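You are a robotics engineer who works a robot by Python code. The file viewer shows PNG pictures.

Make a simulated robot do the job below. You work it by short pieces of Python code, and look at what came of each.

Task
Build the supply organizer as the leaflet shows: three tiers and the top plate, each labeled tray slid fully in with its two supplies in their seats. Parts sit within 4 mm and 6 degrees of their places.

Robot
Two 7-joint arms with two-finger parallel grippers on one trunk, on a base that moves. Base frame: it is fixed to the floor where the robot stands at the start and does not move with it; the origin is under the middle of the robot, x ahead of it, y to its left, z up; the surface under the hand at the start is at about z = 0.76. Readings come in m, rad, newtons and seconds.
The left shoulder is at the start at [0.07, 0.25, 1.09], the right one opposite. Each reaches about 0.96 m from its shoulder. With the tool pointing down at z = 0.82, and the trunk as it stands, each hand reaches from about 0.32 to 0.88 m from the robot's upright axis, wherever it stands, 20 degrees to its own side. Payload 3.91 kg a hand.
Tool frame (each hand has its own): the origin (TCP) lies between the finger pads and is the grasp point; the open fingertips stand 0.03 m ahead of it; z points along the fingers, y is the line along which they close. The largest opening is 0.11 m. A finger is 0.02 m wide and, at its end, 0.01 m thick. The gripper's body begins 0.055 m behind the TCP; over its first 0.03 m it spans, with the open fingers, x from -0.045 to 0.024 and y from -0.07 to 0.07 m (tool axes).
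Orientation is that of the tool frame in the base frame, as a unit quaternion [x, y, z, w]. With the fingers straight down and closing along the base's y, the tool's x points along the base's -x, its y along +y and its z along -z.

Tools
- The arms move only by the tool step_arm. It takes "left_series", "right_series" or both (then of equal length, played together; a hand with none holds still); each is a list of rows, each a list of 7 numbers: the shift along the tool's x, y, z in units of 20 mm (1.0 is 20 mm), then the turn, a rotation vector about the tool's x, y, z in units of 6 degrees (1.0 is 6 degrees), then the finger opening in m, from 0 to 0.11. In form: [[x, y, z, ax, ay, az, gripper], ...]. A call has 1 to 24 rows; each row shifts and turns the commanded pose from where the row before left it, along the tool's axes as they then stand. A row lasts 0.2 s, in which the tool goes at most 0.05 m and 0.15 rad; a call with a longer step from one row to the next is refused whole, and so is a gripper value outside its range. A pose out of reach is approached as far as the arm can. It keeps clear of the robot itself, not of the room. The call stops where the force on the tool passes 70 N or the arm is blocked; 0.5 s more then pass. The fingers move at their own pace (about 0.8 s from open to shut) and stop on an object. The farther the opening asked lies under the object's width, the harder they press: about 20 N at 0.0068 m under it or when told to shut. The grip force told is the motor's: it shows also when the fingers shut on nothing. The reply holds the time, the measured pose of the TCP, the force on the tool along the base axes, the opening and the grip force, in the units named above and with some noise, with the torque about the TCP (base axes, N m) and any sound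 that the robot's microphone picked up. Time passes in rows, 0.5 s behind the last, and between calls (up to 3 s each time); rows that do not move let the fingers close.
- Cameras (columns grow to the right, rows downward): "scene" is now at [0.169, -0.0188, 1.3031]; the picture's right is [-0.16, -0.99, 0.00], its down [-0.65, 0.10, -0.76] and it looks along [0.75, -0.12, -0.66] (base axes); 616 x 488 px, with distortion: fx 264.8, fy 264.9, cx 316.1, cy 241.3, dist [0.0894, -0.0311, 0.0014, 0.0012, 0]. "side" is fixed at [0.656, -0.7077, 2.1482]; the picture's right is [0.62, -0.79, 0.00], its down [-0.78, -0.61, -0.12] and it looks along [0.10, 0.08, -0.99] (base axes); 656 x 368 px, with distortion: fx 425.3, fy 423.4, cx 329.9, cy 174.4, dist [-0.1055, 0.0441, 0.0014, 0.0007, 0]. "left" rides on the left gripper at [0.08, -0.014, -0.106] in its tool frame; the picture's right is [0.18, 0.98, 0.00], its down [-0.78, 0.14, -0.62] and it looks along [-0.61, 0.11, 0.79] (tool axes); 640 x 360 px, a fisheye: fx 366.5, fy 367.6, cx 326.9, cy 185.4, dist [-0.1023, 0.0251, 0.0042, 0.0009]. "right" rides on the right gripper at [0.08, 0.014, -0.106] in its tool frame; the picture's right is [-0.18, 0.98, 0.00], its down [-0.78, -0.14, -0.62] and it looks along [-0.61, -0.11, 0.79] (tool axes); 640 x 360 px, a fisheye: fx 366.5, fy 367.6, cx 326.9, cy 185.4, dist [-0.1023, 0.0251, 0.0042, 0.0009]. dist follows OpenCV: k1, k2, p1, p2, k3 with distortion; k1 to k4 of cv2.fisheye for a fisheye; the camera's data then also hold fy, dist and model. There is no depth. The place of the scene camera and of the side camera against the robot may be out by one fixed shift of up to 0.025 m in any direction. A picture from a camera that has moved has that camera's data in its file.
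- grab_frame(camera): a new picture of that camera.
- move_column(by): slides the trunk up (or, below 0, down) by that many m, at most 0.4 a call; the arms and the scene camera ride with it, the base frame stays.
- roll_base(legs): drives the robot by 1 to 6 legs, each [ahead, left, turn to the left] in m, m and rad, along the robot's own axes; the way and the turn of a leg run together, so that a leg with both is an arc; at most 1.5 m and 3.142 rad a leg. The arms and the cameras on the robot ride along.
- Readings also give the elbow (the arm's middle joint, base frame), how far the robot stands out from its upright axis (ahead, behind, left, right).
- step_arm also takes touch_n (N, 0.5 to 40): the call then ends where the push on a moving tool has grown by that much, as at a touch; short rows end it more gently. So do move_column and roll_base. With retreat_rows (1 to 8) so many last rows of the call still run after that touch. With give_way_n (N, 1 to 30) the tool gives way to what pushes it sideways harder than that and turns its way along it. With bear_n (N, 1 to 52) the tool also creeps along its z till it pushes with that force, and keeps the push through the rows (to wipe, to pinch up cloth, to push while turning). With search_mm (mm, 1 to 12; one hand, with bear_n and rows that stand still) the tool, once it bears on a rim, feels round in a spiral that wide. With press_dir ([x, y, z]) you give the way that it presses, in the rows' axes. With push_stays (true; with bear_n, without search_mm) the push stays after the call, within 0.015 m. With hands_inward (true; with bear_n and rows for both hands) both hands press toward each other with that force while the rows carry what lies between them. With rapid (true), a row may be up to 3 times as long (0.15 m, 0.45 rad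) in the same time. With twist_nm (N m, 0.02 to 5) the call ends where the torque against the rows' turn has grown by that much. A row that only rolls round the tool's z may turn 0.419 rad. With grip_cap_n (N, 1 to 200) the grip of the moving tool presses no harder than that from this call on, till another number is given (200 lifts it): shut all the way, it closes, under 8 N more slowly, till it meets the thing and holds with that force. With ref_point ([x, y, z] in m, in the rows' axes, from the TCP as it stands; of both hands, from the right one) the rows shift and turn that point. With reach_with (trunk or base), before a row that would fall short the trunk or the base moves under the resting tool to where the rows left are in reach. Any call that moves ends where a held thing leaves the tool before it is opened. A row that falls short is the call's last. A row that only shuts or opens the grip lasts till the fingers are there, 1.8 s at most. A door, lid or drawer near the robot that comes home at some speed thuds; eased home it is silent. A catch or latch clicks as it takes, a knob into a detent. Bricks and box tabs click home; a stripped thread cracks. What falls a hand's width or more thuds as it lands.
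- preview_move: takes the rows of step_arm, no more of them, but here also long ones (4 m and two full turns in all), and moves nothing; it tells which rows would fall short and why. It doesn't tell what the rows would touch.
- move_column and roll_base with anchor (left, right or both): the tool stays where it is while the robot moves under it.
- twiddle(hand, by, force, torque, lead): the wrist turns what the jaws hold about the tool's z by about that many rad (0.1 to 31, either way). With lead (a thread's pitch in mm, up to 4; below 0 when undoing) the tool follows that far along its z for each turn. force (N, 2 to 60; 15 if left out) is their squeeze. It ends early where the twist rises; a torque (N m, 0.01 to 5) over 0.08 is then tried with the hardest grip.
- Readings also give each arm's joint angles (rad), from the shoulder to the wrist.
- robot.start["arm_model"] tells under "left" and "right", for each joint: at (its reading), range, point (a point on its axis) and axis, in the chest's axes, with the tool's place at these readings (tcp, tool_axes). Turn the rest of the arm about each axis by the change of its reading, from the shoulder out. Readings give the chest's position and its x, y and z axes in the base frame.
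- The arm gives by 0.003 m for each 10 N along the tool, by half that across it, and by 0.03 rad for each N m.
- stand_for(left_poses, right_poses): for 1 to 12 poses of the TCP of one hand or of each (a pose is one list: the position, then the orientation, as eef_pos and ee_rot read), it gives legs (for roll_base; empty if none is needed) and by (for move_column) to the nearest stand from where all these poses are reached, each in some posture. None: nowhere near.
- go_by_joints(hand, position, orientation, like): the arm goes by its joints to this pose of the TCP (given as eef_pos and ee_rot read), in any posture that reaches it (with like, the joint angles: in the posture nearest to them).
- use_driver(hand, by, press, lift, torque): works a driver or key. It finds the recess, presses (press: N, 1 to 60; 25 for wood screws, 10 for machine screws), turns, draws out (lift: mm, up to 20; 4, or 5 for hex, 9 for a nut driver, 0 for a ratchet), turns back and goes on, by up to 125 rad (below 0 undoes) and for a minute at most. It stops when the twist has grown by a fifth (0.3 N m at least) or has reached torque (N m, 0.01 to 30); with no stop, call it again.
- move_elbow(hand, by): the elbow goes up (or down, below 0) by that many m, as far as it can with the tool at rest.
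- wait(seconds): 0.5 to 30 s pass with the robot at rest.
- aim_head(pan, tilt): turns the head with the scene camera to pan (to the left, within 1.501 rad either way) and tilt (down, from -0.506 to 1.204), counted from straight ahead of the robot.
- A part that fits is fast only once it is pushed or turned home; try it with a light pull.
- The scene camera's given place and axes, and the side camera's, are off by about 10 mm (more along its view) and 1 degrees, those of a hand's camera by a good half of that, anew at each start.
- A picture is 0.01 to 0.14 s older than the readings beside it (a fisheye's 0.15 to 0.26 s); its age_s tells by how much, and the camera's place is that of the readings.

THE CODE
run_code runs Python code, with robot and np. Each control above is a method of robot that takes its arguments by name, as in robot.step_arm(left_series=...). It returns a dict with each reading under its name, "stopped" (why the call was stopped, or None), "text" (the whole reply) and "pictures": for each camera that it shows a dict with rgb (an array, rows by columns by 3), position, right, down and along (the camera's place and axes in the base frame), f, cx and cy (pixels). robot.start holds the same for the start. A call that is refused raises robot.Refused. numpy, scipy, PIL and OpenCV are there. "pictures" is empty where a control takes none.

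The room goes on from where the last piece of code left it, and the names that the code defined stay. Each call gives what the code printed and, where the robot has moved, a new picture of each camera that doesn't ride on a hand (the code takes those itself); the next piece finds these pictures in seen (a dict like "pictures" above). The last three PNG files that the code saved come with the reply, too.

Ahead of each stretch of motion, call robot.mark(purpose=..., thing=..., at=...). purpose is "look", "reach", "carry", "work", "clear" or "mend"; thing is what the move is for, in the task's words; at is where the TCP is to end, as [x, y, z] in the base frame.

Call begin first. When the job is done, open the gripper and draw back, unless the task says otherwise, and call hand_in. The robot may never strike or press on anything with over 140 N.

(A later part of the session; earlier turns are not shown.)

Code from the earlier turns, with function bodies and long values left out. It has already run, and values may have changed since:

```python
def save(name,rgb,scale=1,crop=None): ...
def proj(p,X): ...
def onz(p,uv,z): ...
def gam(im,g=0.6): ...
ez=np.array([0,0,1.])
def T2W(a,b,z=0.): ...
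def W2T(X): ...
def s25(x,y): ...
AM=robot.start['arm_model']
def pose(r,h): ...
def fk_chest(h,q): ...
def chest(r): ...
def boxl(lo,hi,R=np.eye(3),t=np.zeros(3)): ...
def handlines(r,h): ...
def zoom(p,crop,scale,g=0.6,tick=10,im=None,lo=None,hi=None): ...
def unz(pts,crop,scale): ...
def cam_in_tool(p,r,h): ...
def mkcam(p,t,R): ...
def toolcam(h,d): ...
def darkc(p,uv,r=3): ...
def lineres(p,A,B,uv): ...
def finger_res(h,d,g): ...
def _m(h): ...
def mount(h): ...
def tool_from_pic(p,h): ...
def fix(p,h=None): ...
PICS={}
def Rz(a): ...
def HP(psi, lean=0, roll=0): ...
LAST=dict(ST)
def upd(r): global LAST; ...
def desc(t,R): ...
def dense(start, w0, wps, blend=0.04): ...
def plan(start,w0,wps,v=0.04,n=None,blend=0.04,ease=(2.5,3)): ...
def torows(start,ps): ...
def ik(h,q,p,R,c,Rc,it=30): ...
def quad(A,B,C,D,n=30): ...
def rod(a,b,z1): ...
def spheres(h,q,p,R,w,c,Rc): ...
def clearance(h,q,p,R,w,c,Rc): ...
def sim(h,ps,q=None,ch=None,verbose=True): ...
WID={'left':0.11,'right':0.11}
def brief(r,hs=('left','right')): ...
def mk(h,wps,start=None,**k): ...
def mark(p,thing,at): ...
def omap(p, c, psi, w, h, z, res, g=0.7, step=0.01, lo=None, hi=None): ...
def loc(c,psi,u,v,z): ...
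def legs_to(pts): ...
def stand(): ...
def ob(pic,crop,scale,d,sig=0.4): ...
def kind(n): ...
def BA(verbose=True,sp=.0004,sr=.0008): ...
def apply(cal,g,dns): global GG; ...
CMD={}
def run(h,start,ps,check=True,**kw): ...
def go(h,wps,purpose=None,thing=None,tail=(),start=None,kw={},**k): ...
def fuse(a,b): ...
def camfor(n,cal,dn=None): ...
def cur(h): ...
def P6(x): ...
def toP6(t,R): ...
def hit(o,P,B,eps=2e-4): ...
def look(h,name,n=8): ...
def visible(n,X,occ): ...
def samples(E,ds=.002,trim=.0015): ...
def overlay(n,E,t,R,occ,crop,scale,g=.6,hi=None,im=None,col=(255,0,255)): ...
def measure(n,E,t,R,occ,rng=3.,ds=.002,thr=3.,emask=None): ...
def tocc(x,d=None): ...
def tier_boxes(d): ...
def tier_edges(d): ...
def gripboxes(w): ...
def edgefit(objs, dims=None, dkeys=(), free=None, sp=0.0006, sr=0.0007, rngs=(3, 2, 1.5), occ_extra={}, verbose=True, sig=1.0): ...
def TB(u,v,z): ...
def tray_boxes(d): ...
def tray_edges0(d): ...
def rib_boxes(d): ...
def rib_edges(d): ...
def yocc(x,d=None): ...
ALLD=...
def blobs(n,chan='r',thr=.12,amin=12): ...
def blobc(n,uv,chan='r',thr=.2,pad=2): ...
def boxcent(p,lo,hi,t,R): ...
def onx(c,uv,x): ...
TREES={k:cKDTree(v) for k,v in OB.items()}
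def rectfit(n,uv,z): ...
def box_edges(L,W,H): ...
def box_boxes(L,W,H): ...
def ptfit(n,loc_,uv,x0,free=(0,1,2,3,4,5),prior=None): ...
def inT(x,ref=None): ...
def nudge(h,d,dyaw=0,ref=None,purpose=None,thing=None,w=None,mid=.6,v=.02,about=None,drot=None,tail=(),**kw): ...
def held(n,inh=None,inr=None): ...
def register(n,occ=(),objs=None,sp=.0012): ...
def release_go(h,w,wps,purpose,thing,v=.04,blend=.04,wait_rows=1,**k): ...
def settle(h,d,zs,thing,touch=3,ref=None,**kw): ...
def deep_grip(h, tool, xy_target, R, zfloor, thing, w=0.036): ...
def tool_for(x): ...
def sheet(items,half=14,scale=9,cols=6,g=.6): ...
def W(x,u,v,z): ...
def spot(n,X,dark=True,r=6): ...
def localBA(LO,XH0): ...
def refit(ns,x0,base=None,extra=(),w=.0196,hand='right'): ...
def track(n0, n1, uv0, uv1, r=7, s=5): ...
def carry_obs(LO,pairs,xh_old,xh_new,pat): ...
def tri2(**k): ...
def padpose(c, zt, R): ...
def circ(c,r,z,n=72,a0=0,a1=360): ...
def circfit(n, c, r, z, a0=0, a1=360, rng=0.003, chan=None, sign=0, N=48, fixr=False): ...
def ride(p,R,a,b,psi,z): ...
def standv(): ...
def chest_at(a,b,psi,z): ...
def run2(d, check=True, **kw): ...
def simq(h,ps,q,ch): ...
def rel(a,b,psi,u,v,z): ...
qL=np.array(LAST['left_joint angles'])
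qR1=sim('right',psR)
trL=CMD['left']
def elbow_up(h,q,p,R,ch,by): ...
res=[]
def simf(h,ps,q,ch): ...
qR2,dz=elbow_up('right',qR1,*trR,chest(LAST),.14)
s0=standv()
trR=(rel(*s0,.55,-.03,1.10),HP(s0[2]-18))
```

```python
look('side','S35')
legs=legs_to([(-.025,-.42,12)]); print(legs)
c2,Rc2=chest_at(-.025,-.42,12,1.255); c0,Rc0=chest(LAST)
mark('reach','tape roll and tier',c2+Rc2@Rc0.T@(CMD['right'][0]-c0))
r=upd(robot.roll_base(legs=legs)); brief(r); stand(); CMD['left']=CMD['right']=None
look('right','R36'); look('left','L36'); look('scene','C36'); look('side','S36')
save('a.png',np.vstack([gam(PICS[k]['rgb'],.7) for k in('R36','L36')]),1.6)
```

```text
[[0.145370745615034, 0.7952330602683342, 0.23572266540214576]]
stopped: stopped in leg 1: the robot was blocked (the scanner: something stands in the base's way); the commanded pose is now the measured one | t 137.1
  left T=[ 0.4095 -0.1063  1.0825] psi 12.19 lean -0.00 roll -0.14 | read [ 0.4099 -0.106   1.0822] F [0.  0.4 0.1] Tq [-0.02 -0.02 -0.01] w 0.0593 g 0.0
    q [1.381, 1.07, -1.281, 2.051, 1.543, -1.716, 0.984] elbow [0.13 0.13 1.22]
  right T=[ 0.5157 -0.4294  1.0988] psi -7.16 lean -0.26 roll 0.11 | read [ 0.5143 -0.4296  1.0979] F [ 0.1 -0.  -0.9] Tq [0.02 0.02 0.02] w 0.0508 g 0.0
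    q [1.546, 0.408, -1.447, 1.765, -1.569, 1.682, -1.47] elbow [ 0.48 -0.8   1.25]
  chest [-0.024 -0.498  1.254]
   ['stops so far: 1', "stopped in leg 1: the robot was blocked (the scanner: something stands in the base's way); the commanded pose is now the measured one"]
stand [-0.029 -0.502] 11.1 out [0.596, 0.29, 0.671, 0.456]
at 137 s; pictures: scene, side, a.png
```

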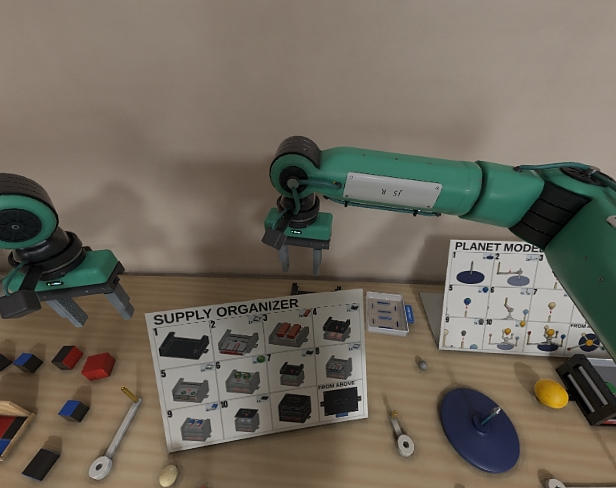

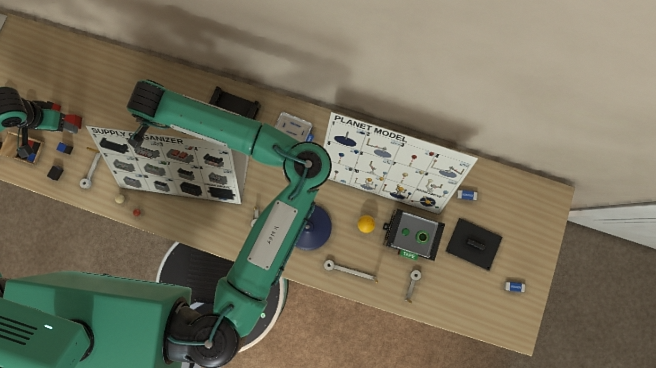

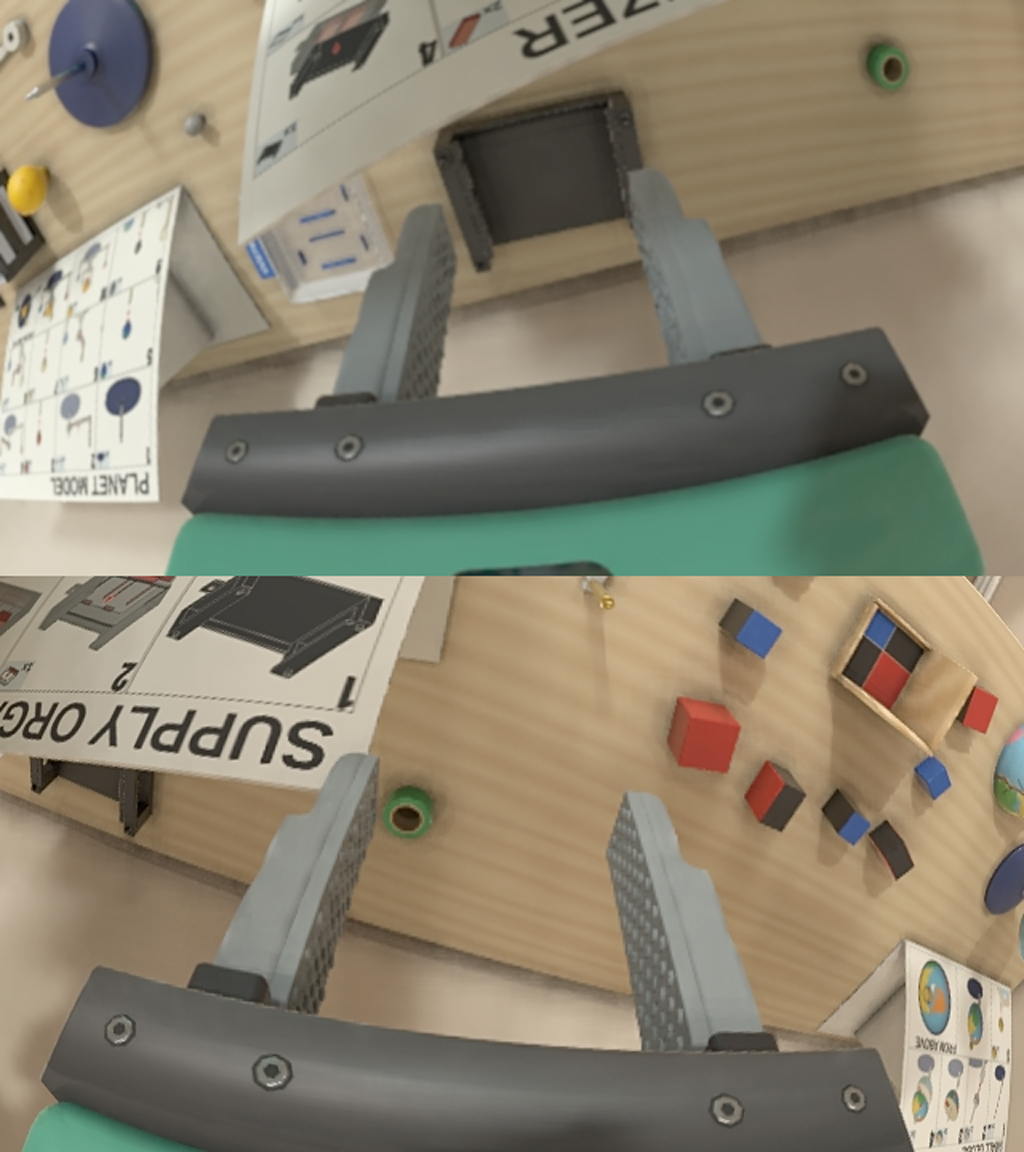

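```python
print(r['text'][-600:])
print('tape1',tri2(R36=(887/1.6+3,68/1.6),L36=(407/1.6,(816-576)/1.6)))
for n in('R36','L36','S35'):
    uv=proj(PICS[n],T2W(.613,-.119,.777))[0]; print(n,uv,circfit(n,(.613,-.119),.0124,.7775,chan=(1,1,1),rng=.005))
XA=np.array([.645,-.455,.7585,176.2,0,0])
save('a.png',np.hstack([omap(PICS[n],(.645,-.455),0,.22,.18,.7985,.00033) for n in('R36','L35')]))
save('b.png',zoom(PICS['R36'],(255,45,415,180),8,g=.5))
save('c.png',zoom(PICS['L35'],(500,165,610,255),11,g=.5))
```

```text
.02]
right_width: 0.0508
right_grasp_force: 0.0
right_joint angles: [1.546, 0.408, -1.447, 1.765, -1.569, 1.682, -1.47]
right_elbow: [0.7346, -0.5777, 1.248]
trunk travel left (down, up): [-0.69, 0.25]
robot x, y, heading: [0.1501, -0.4794, 0.555]
stands out: [0.596, 0.29, 0.671, 0.456]
chest position: [0.1538, -0.4744, 1.2538]
chest axes: [[0.8512, 0.5249, -0.0039], [-0.5249, 0.8512, -0.001], [0.0028, 0.0029, 1.0]]
head pan, tilt: [-0.157, 0.71]
stops so far: 1
stopped in leg 1: the robot was blocked (the scanner: something stands in the base's way); the commanded pose is now the measured one
tape1 (array([ 0.6125, -0.1183,  0.7737]), array([0.0007, 0.0007]))
R36 [557.9244  43.1384] (array([ 0.6125, -0.12  ]), np.float64(0.0112), 0.09)
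L36 [253.4253 152.0823] (array([ 0.6116, -0.1191]), np.float64(0.0118), 0.11)
S35 [137.0146  92.0705] (array([ 0.6095, -0.1228]), np.float64(0.0107), 0.17)
at 137 s; pictures: a.png, b.png, c.png
```

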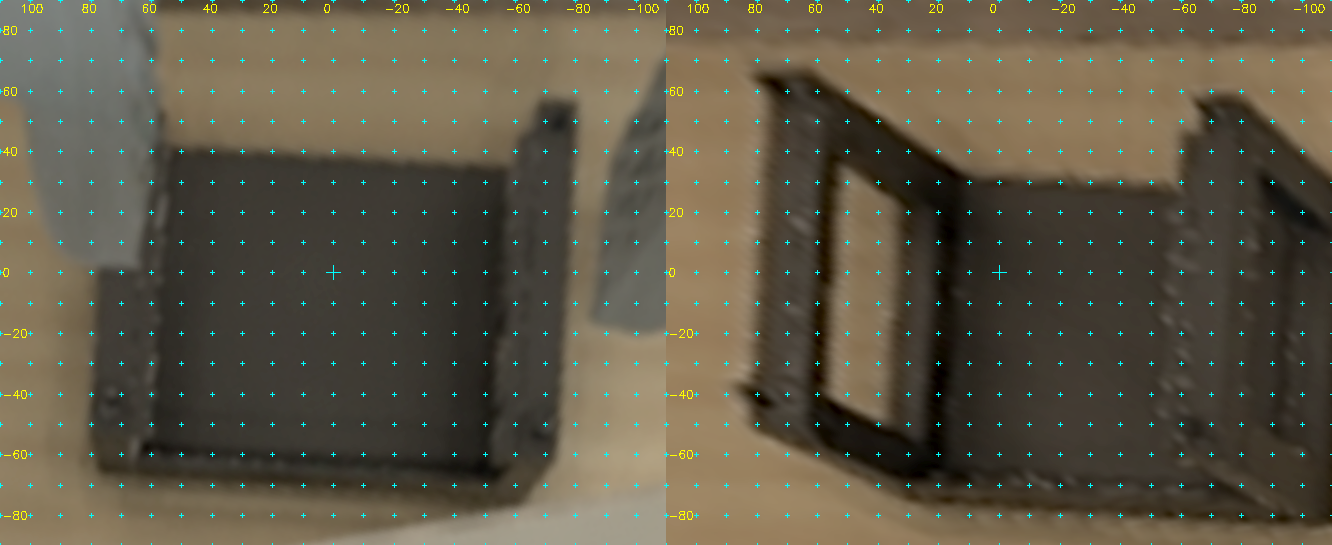

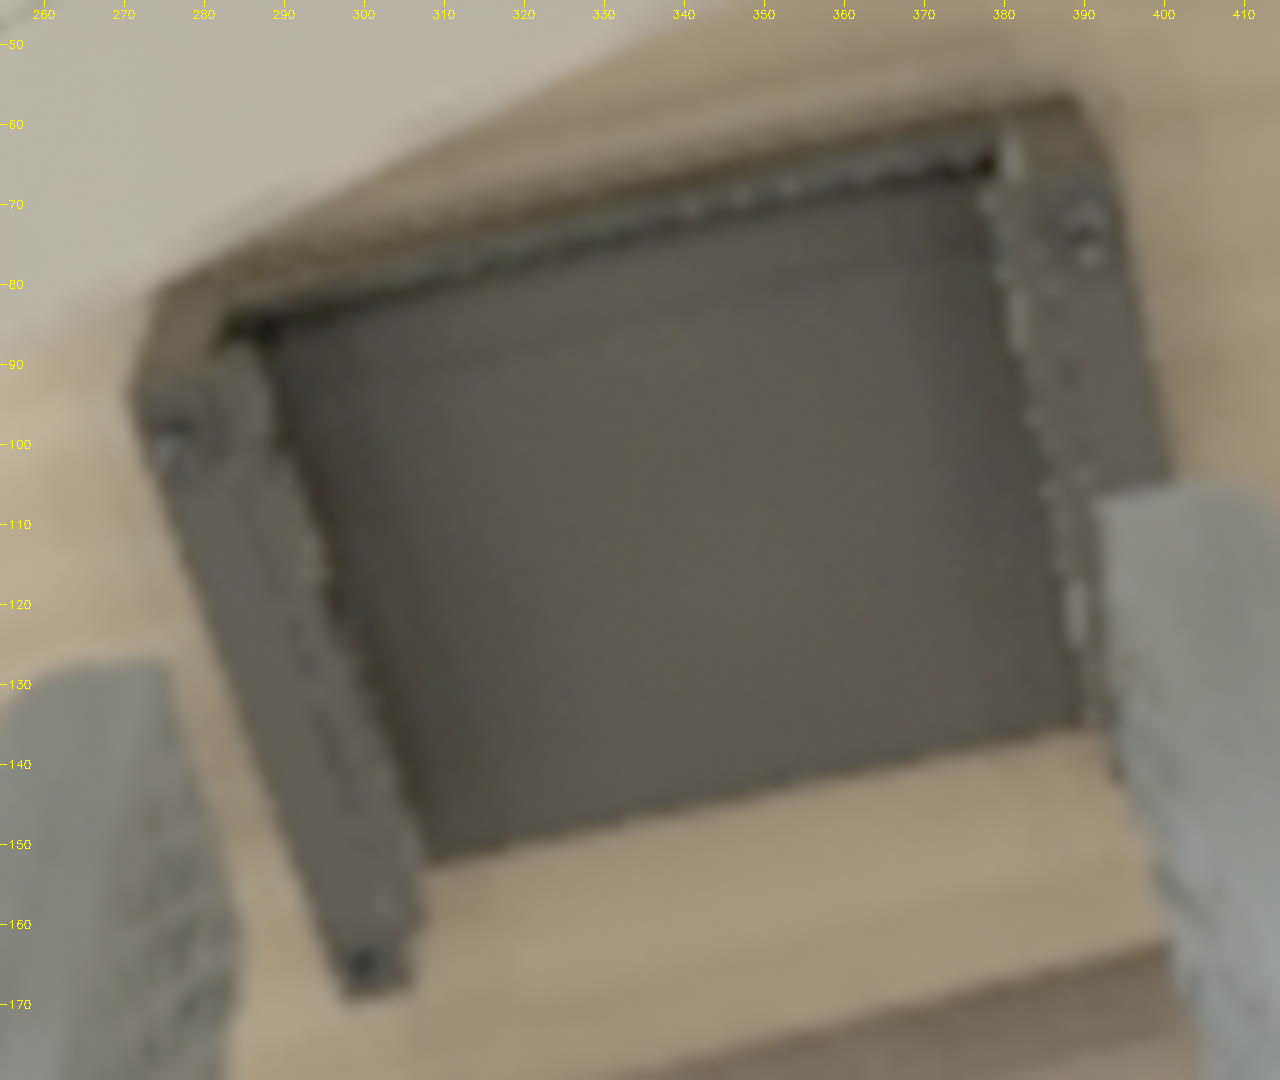

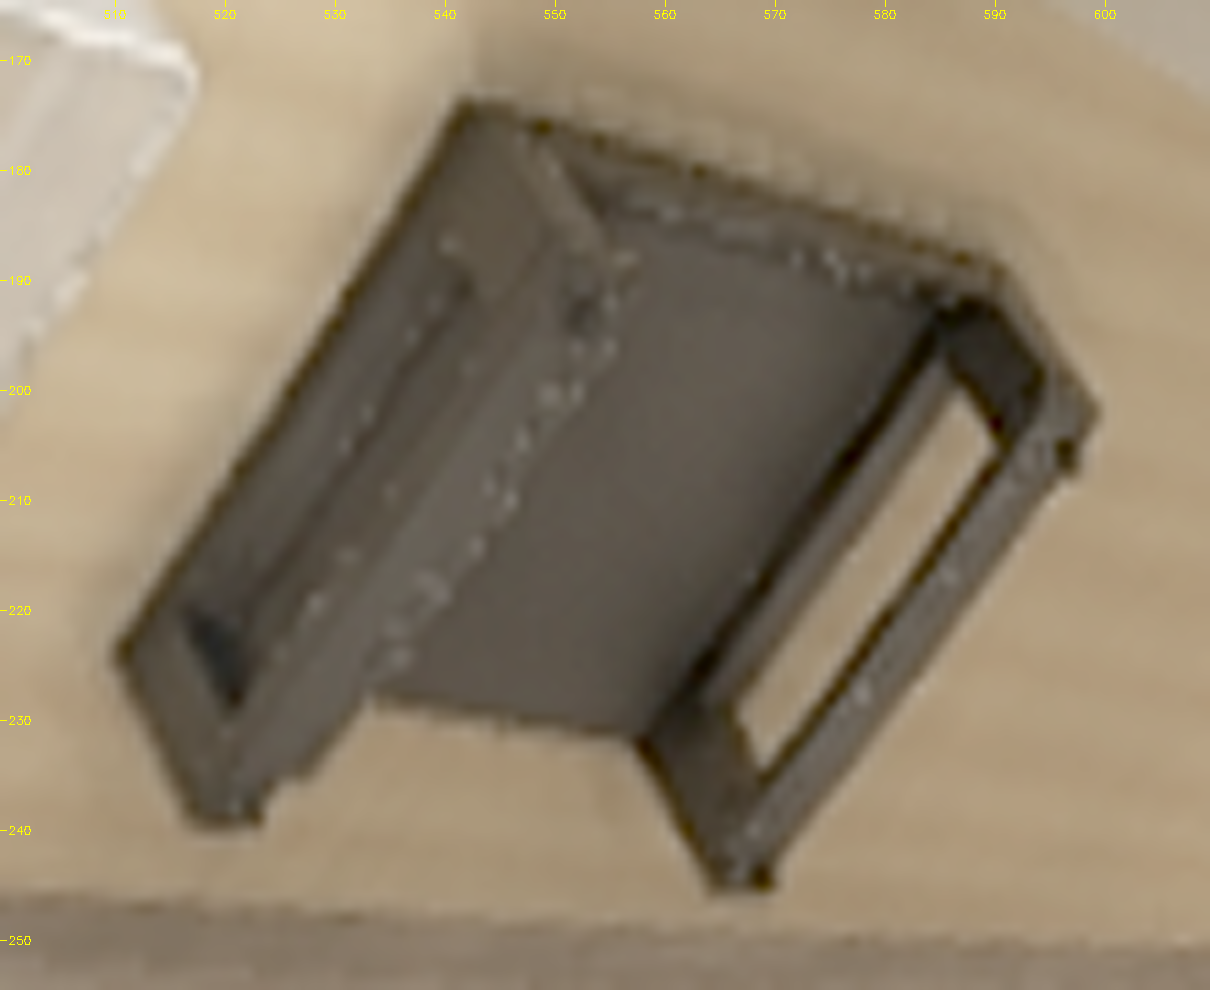

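```python
XA=np.array([.647,-.455,.7585,177,0,0])
d,xs,dn=edgefit([dict(x=XA.copy(),free=[0,1,2,3],prior=np.array([.01,.01,.002,3,.5,.5]),pics=['R36','L35'],E=tier_edges,B=tier_boxes)],ALLD,sp=.001,rngs=(4,2,1.5))
XA=xs[0]
# check the leaflet's top edge with the new pictures
print('top right corner',tri2(R36=(239/1.6,245/1.6),S35=(229,143.5)), 'top left',W2T(onz(PICS['L36'],[(371/1.6,(790-576)/1.6)],1.025)))
qR=np.array(LAST['right_joint angles']); qL=np.array(LAST['left_joint angles']); ch=chest(LAST); sR=cur('right'); sL=cur('left')
gA=W2T(W(XA,0,-67.5,0)); print(gA)
for dzc in(0,.05):
  ch2=(ch[0]+ez*dzc,ch[1]); s2=(sR[0]+ez*dzc,sR[1]); s3=(sL[0]+ez*dzc,sL[1])
  for up_ in(.14,.18,.22,.26):
    q2,dz=elbow_up('right',qR,*s2,ch2,up_)
    pr=plan(s2,.05,[(T2W(gA[0],gA[1],1.08),HP(XA[3]-180),.05),(T2W(gA[0],gA[1],.794),HP(XA[3]-180),.04)],v=.05)
    print(dzc,up_,round(dz,3),np.round(q2,2),'R',simf('right',pr,q2,ch2))
  for psi,lean in((-10,0),(-30,0),(-30,-10),(-90,0)):
    pl=plan(s3,.06,[(T2W(.56,-.07,1.08),HP(psi*.7,lean),.06),(T2W(.612,-.119,.9),HP(psi,lean),.06),(T2W(.612,-.119,.795),HP(psi,lean),.06)],v=.05)
    print('  L',psi,lean,simf('left',pl,qL,ch2))
```

```text
{}
pose [  0.6457  -0.4557   0.7585 176.5811   0.       0.    ] +- [0.0016 0.001  0.0019 0.134 ]
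   0 R36 315 rms 0.52 [ 0.8 -0.5  2.4]
   0 L35 565 rms 0.24 [-0.7  0.5 -1.9]
top right corner (array([ 0.5108, -0.557 ,  1.0266]), array([0.0018, 0.0018])) top left [[ 0.4345 -0.1386  1.025 ]]
[ 0.6497 -0.3883  0.7585]
0 0.14 0.143 [ 1.96  0.36 -1.95  1.76 -1.24  1.28 -1.54] R (array([ 1.3851,  0.0528, -2.09  ,  0.9255, -1.3933,  1.0379, -2.0173]), 0.0001, 0.45, {'fore': 0.021, 'cam': 0.029, 'finger': 0.052}, array([ 0.47, -0.66,  1.17]))
0 0.18 0.18 [ 2.06  0.31 -2.09  1.76 -1.14  1.17 -1.59] R (array([ 1.433 ,  0.0213, -2.2123,  0.9254, -1.2656,  0.9779, -2.0347]), 0.0001, 0.35, {'fore': 0.029, 'cam': 0.029, 'finger': 0.052}, array([ 0.47, -0.65,  1.19]))
0 0.22 0.221 [ 2.18  0.23 -2.24  1.76 -0.99  1.04 -1.67] R (array([ 1.4854, -0.0241, -2.3581,  0.9254, -1.102 ,  0.9086, -2.0696]), 0.0001, 0.21, {'fore': 0.036, 'cam': 0.029, 'finger': 0.052}, array([ 0.47, -0.63,  1.21]))
0 0.26 0.261 [ 2.3   0.12 -2.41  1.76 -0.79  0.9  -1.8 ] R (array([ 1.5372, -0.0856, -2.5247,  0.9254, -0.8962,  0.8356, -2.1309]), 0.0001, 0.04, {'fore': 0.041, 'cam': 0.029, 'finger': 0.052}, array([ 0.47, -0.61,  1.22]))
  L -10 0 (array([ 1.1103,  0.5159, -1.4535,  1.0797,  1.2651, -1.2862,  0.2185]), 0.0002, 0.28, {'fore': 0.025, 'cam': 0.045, 'finger': 0.027}, array([ 0.27, -0.  ,  1.1 ]))
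  L -30 0 (array([ 1.1142,  0.5163, -1.4614,  1.0796,  1.2706, -1.2827, -0.1294]), 0.0001, 0.28, {'fore': 0.026, 'finger': 0.027}, array([ 0.27, -0.  ,  1.1 ]))
  L -30 -10 (array([ 1.1505,  0.4182, -1.5068,  0.9343,  1.2886, -1.4313, -0.1644]), 0.0001, 0.16, {'fore': 0.014, 'finger': 0.027}, array([ 0.3 , -0.03,  1.1 ]))
  L -90 0 (array([ 1.1254,  0.5171, -1.4841,  1.0795,  1.2863, -1.2727, -1.1735]), 0.0001, 0.28, {'fore': 0.026, 'finger': 0.027}, array([ 0.28, -0.  ,  1.1 ]))
0.05 0.14 0.143 [ 1.96  0.36 -1.95  1.76 -1.24  1.28 -1.54] R (array([ 1.2858,  0.0011, -2.0953,  0.7805, -1.3979,  1.0017, -2.0852]), 0.0002, 0.4, {'fore': 0.022, 'cam': 0.029}, array([ 0.46, -0.64,  1.18]))
0.05 0.18 0.18 [ 2.06  0.31 -2.09  1.76 -1.14  1.17 -1.59] R (array([ 1.3256, -0.0252, -2.2163,  0.7805, -1.2697,  0.9516, -2.0998]), 0.0002, 0.35, {'fore': 0.029, 'cam': 0.029}, array([ 0.46, -0.63,  1.2 ]))
0.05 0.22 0.221 [ 2.18  0.23 -2.24  1.76 -0.99  1.04 -1.67] R (array([ 1.3693, -0.0634, -2.3619,  0.7804, -1.1064,  0.8936, -2.1291]), 0.0002, 0.2, {'fore': 0.034, 'cam': 0.029}, array([ 0.46, -0.62,  1.21]))
0.05 0.26 0.261 [ 2.3   0.12 -2.41  1.76 -0.79  0.9  -1.8 ] R (array([ 1.4129, -0.1155, -2.5309,  0.7804, -0.902 ,  0.8318, -2.1809]), 0.0002, 0.03, {'fore': 0.039, 'cam': 0.029}, array([ 0.46, -0.6 ,  1.23]))
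  L -10 0 (array([ 1.0565,  0.4577, -1.4662,  0.9557,  1.2558, -1.2068,  0.1663]), 0.0001, 0.29, {'fore': 0.02, 'cam': 0.045, 'finger': 0.064}, array([ 0.28, -0.02,  1.12]))
  L -30 0 (array([ 1.0608,  0.4581, -1.4761,  0.9555,  1.2632, -1.2028, -0.1815]), 0.0002, 0.29, {'fore': 0.02, 'finger': 0.065}, array([ 0.28, -0.02,  1.13]))
  L -30 -10 (array([ 1.0957,  0.3506, -1.5198,  0.7902,  1.2797, -1.3502, -0.2245]), 0.0002, 0.23, {'fore': 0.009, 'finger': 0.064}, array([ 0.3 , -0.06,  1.13]))
  L -90 0 (array([ 1.0734,  0.4589, -1.5046,  0.9555,  1.2842, -1.1911, -1.2248]), 0.0001, 0.29, {'fore': 0.021, 'finger': 0.06}, array([ 0.28, -0.02,  1.13]))
at 137 s; pictures: none, as the robot has not moved
```

```python
mark('reach','tier',sR[0])
r=upd(robot.move_elbow(hand='right',by=.2)); brief(r,('right',)); CMD['right']=None
qR=np.array(LAST['right_joint angles']); ch=chest(LAST); sR=cur('right'); sL=cur('left')
RA=HP(XA[3]-180); TAPE1=np.array([.6122,-.1192]); RT=HP(-90,10); tg=padpose(TAPE1,.7635,RT)
psR=plan(sR,WID['right'],[(T2W(gA[0],gA[1],1.03),RA,.05),(T2W(gA[0],gA[1],.85),RA,.048)],v=.036,blend=.06)
psL=plan(sL,WID['left'],[(T2W(.56,-.06,1.04),HP(-45,5),.06),(tg-RT[:,2]*.12,RT,.06),(tg-RT[:,2]*.05,RT,.06)],v=.038,blend=.05)
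print(len(psR),len(psL))
print(simf('right',psR+[(T2W(gA[0],gA[1],.794),RA,.04)],qR,ch)); print(simf('left',psL+[(tg,RT,.056)],np.array(LAST['left_joint angles']),ch))
```

```text
stopped: None | t 138.9
  right T=[ 0.5155 -0.4296  1.0984] psi -7.18 lean -0.27 roll 0.11 | read [ 0.5142 -0.4298  1.0975] F [ 0.5 -0.4 -0.1] Tq [ 0.02 -0.03  0.01] w 0.0508 g 0.0
    q [2.135, 0.265, -2.185, 1.765, -1.056, 1.082, -1.627] elbow [ 0.43 -0.76  1.46]
  chest [-0.026 -0.498  1.256]
   ['stops so far: 1']
12 18
(array([ 1.4576, -0.008 , -2.297 ,  0.9087, -1.1671,  0.9396, -2.0645]), 0.0001, 0.27, {'fore': 0.032, 'cam': 0.029, 'finger': 0.046}, array([ 0.47, -0.64,  1.2 ]))
(array([ 1.094 ,  0.5342, -1.412 ,  1.0149,  1.441 , -1.2353, -1.3235]), 0.0001, 0.29, {'fore': 0.046, 'finger': 0.02}, array([0.27, 0.  , 1.1 ]))
at 139 s; pictures: scene, side
```

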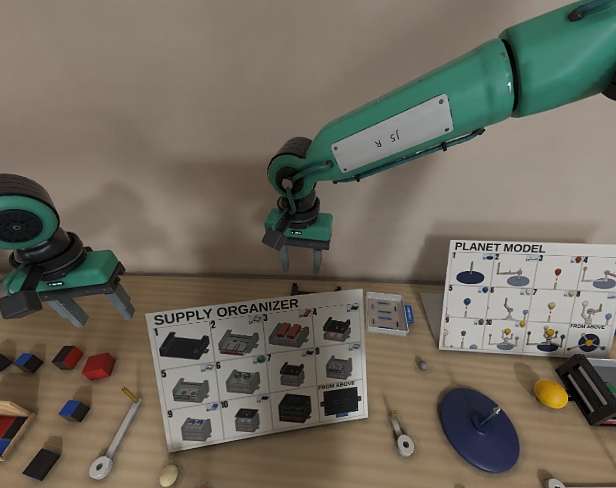

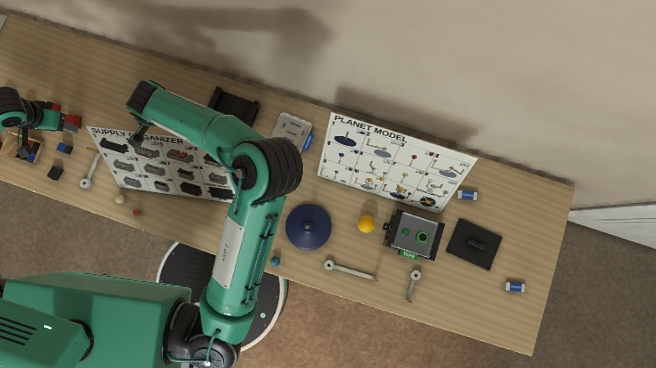

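```python
psL=plan(sL,WID['left'],[(T2W(.55,-.06,1.075),HP(-40,5),.06),(tg-RT[:,2]*.12,RT,.06),(tg-RT[:,2]*.05,RT,.06)],v=.04,blend=.06)
psR=plan(sR,WID['right'],[(T2W(gA[0],gA[1],1.03),RA,.05),(T2W(gA[0],gA[1],.85),RA,.048)],v=.036,blend=.06,n=len(psL))
print(len(psL),simf('left',psL,np.array(LAST['left_joint angles']),ch))
mark('reach','tape roll and tier',psR[-1][0]); r=run2({'right':(sR,psR),'left':(sL,psL)})
look('right','R37'); look('left','L37'); look('scene','C37')
save('a.png',np.vstack([gam(PICS[k]['rgb'],.6) for k in('R37','L37')]),1.8)
```

```text
17 (array([ 1.1468,  0.5886, -1.3934,  1.1037,  1.4539, -1.3069, -1.2879]), 0.0001, 0.29, {'fore': 0.065, 'finger': 0.026}, array([0.26, 0.02, 1.12]))
stopped: None | t 142.8
  right T=[ 0.6491 -0.3885  0.8505] psi -3.41 lean -0.18 roll -0.17 | read [ 0.6484 -0.3878  0.8501] F [-0.2  0.4 -0.1] Tq [ 0.05 -0.01 -0.01] w 0.0484 g 0.0
    q [1.536, 0.065, -2.185, 1.045, -1.264, 1.026, -1.984] elbow [ 0.48 -0.66  1.23]
  left T=[ 0.6133 -0.1059  0.8452] psi -90.04 lean 9.96 roll -0.20 | read [ 0.6138 -0.1068  0.8451] F [0.4 0.3 0.8] Tq [-0.02  0.02 -0.02] w 0.0593 g 0.1
    q [1.14, 0.59, -1.372, 1.11, 1.438, -1.318, -1.286] elbow [0.26 0.02 1.12]
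  chest [-0.024 -0.498  1.255]
   ["left joints allow a turn about the tool's z of: [1.571, -4.363]", "right joints allow a turn about the tool's z of: [5.061, -1.047]", 'stops so far: 1']
  right miss mm [-0.7 -0.2  0.5] deg [-0.16  0.19  0.01]
  left miss mm [1.1 0.8 0.6] deg [ 0.04  0.2  -0.08]
at 143 s; pictures: scene, side, a.png
```

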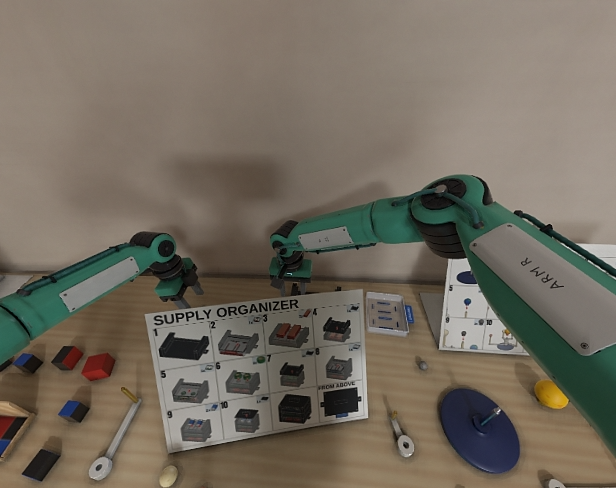

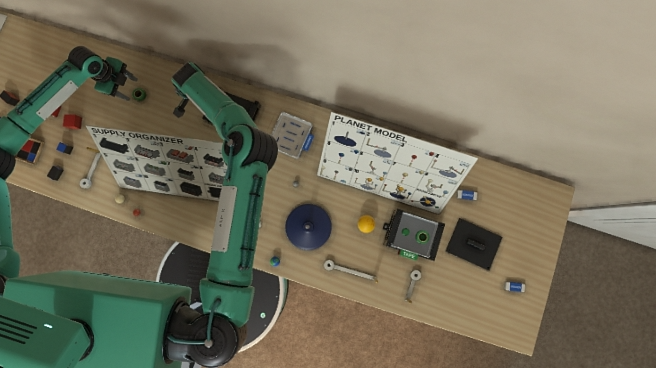

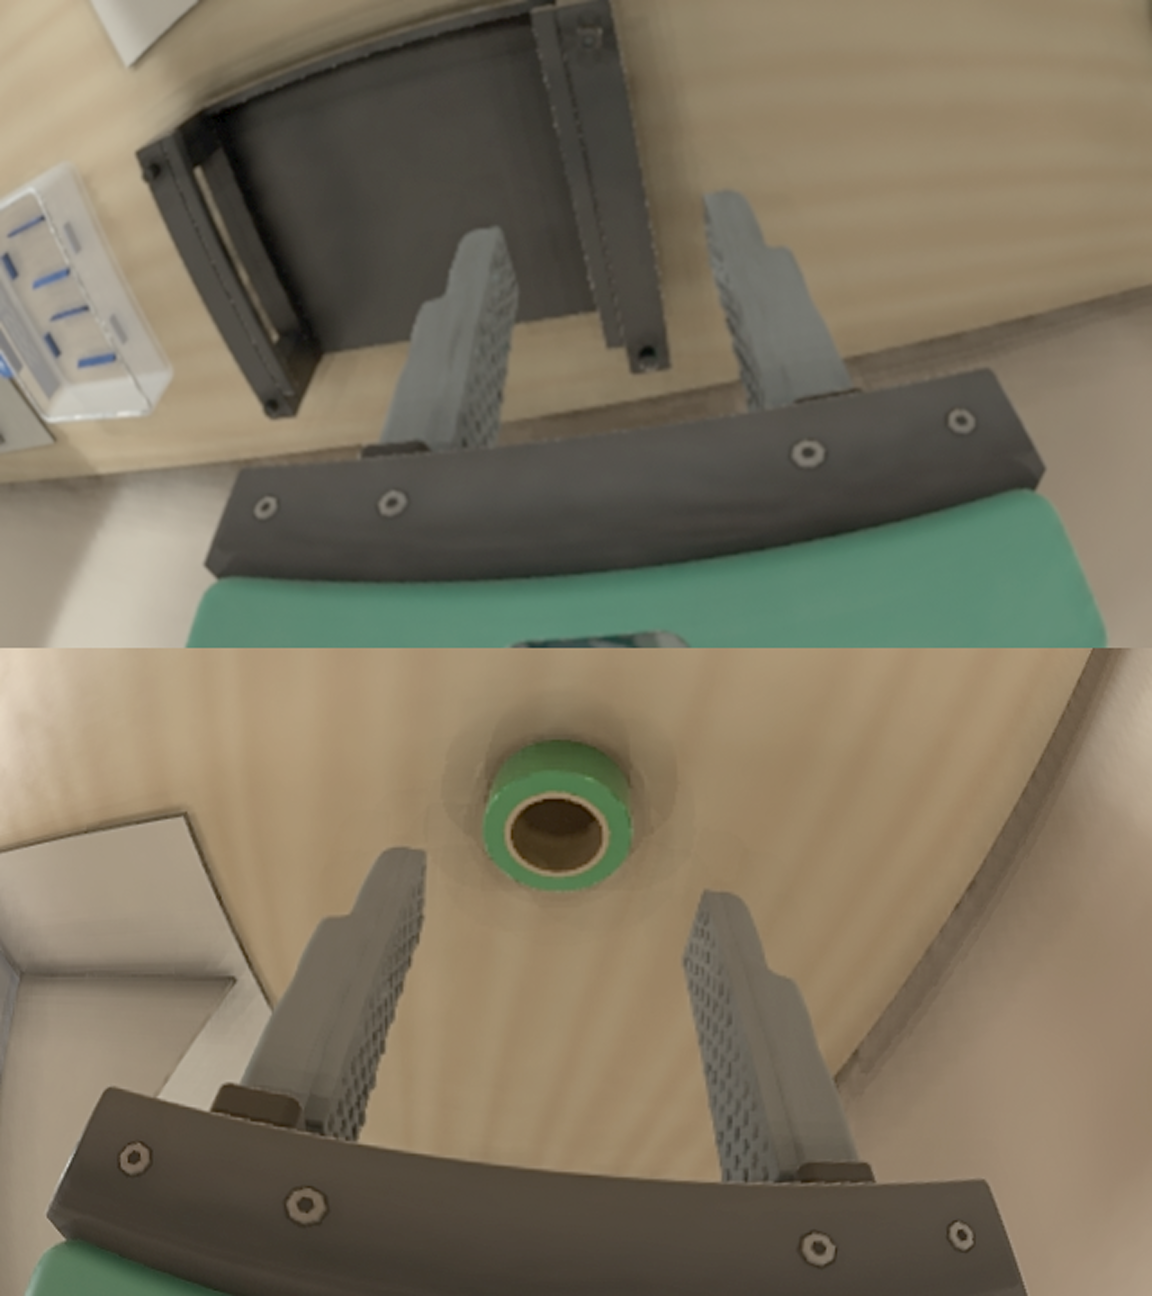

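```python
d,xs,dn=edgefit([dict(x=XA.copy(),free=[0,1,2,3],prior=np.array([.01,.01,.002,3,.5,.5]),pics=['R37'],E=tier_edges,B=tier_boxes)],ALLD,sp=1e-5,sr=1e-5,rngs=(5,3,2,1.5))
XA=xs[0]
save('a.png',overlay('R37',tier_edges(ALLD),*P6(XA),[tocc(XA)],(60,0,420,240),3.5,g=.5))
for z in(.776,.7775,.779):
    c=W2T(onz(PICS['L37'],[(309.5,103)],z))[0][:2]; print(z,circfit('L37',c,.0123,z,chan=(1,1,1),rng=.0015))
for z in(.7585,.76): print('bottom',z,circfit('L37',c,.02,z,20,160,chan=(1,-.5,.5),rng=.004))
print(W2T(W(XA,0,-67.5,0)), desc(*PICS['R37']['tool']))
print(PICS['R22']['tool'][0], inT if False else '')
```

```text
{}
pose [  0.6475  -0.4552   0.7586 176.5955   0.       0.    ] +- [0.0001 0.0001 0.0001 0.0683]
   0 R37 507 rms 0.22 [-0. -0. -0.]
0.776 (array([ 0.6115, -0.1213]), np.float64(0.0126), 0.04)
0.7775 (array([ 0.6114, -0.1203]), np.float64(0.0125), 0.04)
0.779 (array([ 0.6114, -0.1192]), np.float64(0.0123), 0.04)
bottom 0.7585 (array([ 0.6116, -0.1212]), np.float64(0.0213), 0.15)
bottom 0.76 (array([ 0.6115, -0.1202]), np.float64(0.0211), 0.14)
[ 0.6515 -0.3878  0.7586] T=[ 0.6491 -0.3885  0.8505] psi -3.41 lean -0.18 roll -0.17
[ 0.7463 -1.1974  0.7936]
at 143 s; pictures: a.png
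```

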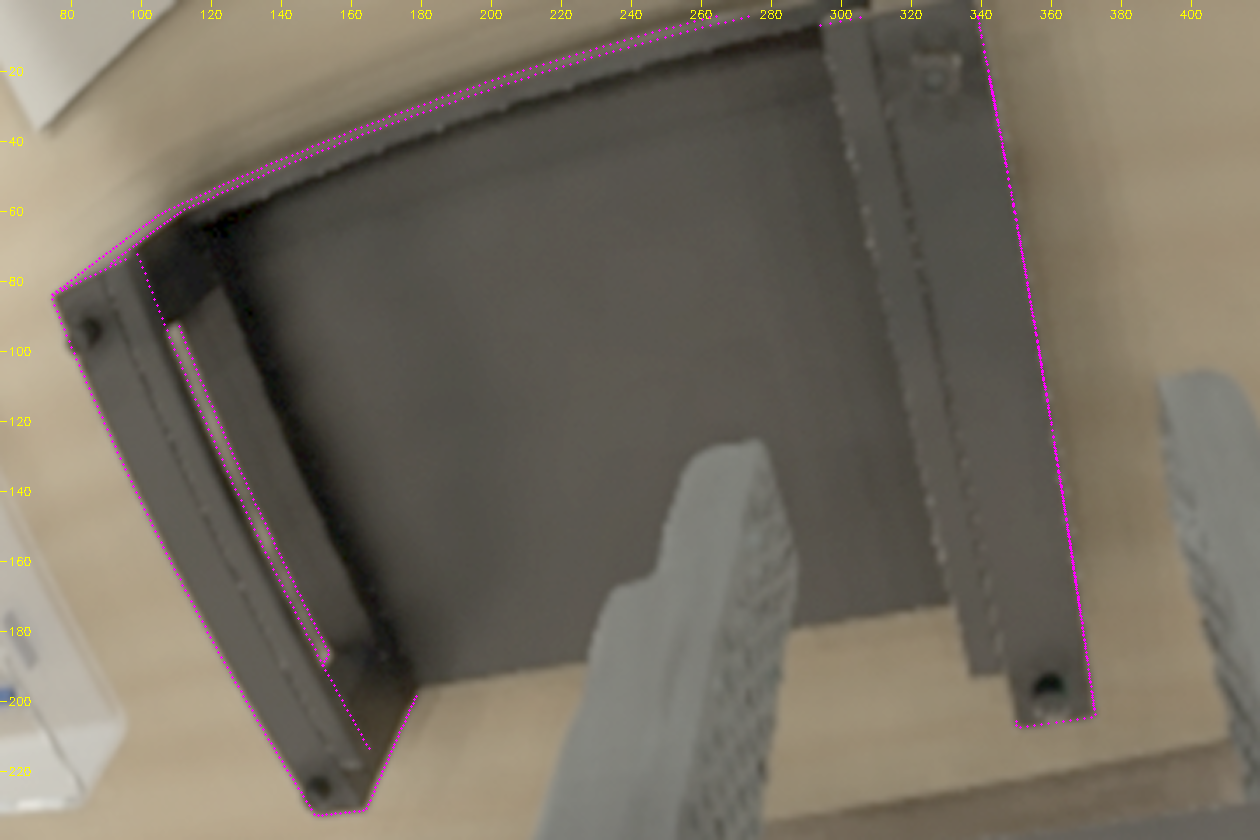

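```python
TAPE1=np.array([.6114,-.1201]); tg=padpose(TAPE1,.763,RT)
sL=CMD['left']; dL=tg-PICS['L37']['tool'][0]
psL=plan(sL,WID['left'],[(sL[0]+dL*.6,RT,.058),(sL[0]+dL,RT,.054)],v=.028,blend=.01)
sR=CMD['right']; tool=PICS['R37']['tool']; RA=HP(XA[3]-180); d=np.r_[(W(XA,1.5,-67.5,0)-tool[0])[:2],0]; Q=RA@tool[1].T@sR[1]; z1=.7628+.03+.009-tool[0][2]
psR=plan(sR,WID['right'],[(sR[0]+d+ez*z1*.5,Q,.04),(sR[0]+d+ez*z1,Q,.036)],v=.028)
mark('reach','tape roll and tier',psR[-1][0]); r=run2({'right':(sR,psR),'left':(sL,psL)})
if r['stopped'] is None and abs(r['right_ft_force'][2])<3:
    t,Q=CMD['right']; w=.036
    psR=[(t+ez*z,Q,w) for z in(-.004,-.007,-.0095,-.012)]+[(t+ez*(-.012+.0008),Q,w),(t+ez*(-.012+.0008),Q,0.)]
    sL=CMD['left']; psL=[(*sL,.054)]*5+[(*sL,0.)]
    mark('reach','tape roll and tier',psR[-1][0]); r=run2({'right':((t,Q),psR),'left':(sL,psL)},touch_n=3,retreat_rows=2); CMD['right']=None
look('right','R38'); look('left','L38'); look('scene','C38')
save('a.png',np.vstack([gam(PICS[k]['rgb'],.6) for k in('R38','L38')]),1.8)
```

```text
stopped: None | t 144.4
  right T=[ 0.6494 -0.3887  0.8016] psi -3.46 lean 0.14 roll 0.17 | read [ 0.6482 -0.3885  0.8011] F [-0.  -0.9  0.4] Tq [0.01 0.01 0.01] w 0.0367 g 0.0
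    q [1.445, 0.033, -2.194, 0.951, -1.288, 0.984, -2.016] elbow [ 0.47 -0.65  1.19]
  left T=[ 0.6105 -0.1145  0.7951] psi -90.10 lean 10.16 roll 0.15 | read [ 0.6103 -0.1157  0.7945] F [ 0.9  0.1 -1.3] Tq [ 0.    0.01 -0.01] w 0.0545 g 0.0
    q [1.091, 0.55, -1.403, 1.042, 1.431, -1.232, -1.312] elbow [0.26 0.01 1.09]
  chest [-0.024 -0.498  1.254]
   ["left joints allow a turn about the tool's z of: [1.571, -4.363]", "right joints allow a turn about the tool's z of: [5.061, -0.873]", 'stops so far: 1']
  right miss mm [-1.4 -1.1  0.2] deg [ 0.    0.04 -0.04]
  left miss mm [0.2 2.6 0.8] deg [-0.16 -0.15 -0.07]
stopped: None | t 147.3
  right T=[ 0.6512 -0.3871  0.7934] psi -3.45 lean 0.14 roll 0.18 | read [ 0.6502 -0.3867  0.7928] F [0.1 0.1 0.8] Tq [ 0.09 -0.1   0.04] w 0.0194 g 20.1
    q [1.426, 0.026, -2.192, 0.922, -1.29, 0.983, -2.03] elbow [ 0.47 -0.65  1.19]
  left T=[ 0.61   -0.1145  0.7957] psi -90.08 lean 10.20 roll 0.11 | read [ 0.6102 -0.1156  0.7949] F [ 0.9 -0.   1.1] Tq [ 0.02 -0.02  0.01] w 0.0389 g 19.8
    q [1.089, 0.548, -1.401, 1.04, 1.435, -1.234, -1.316] elbow [0.26 0.01 1.09]
  chest [-0.024 -0.498  1.254]
   ["left joints allow a turn about the tool's z of: [1.571, -4.363]", "right joints allow a turn about the tool's z of: [5.061, -0.873]", 'a touch in row 5; it went on from row 6', 'stops so far: 1']
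  right miss mm [0.4 0.5 3.2] deg [ 0.01  0.04 -0.04]
  left miss mm [-0.2  2.6  1.4] deg [-0.2  -0.11 -0.06]
at 147 s; pictures: scene, side, a.png
```

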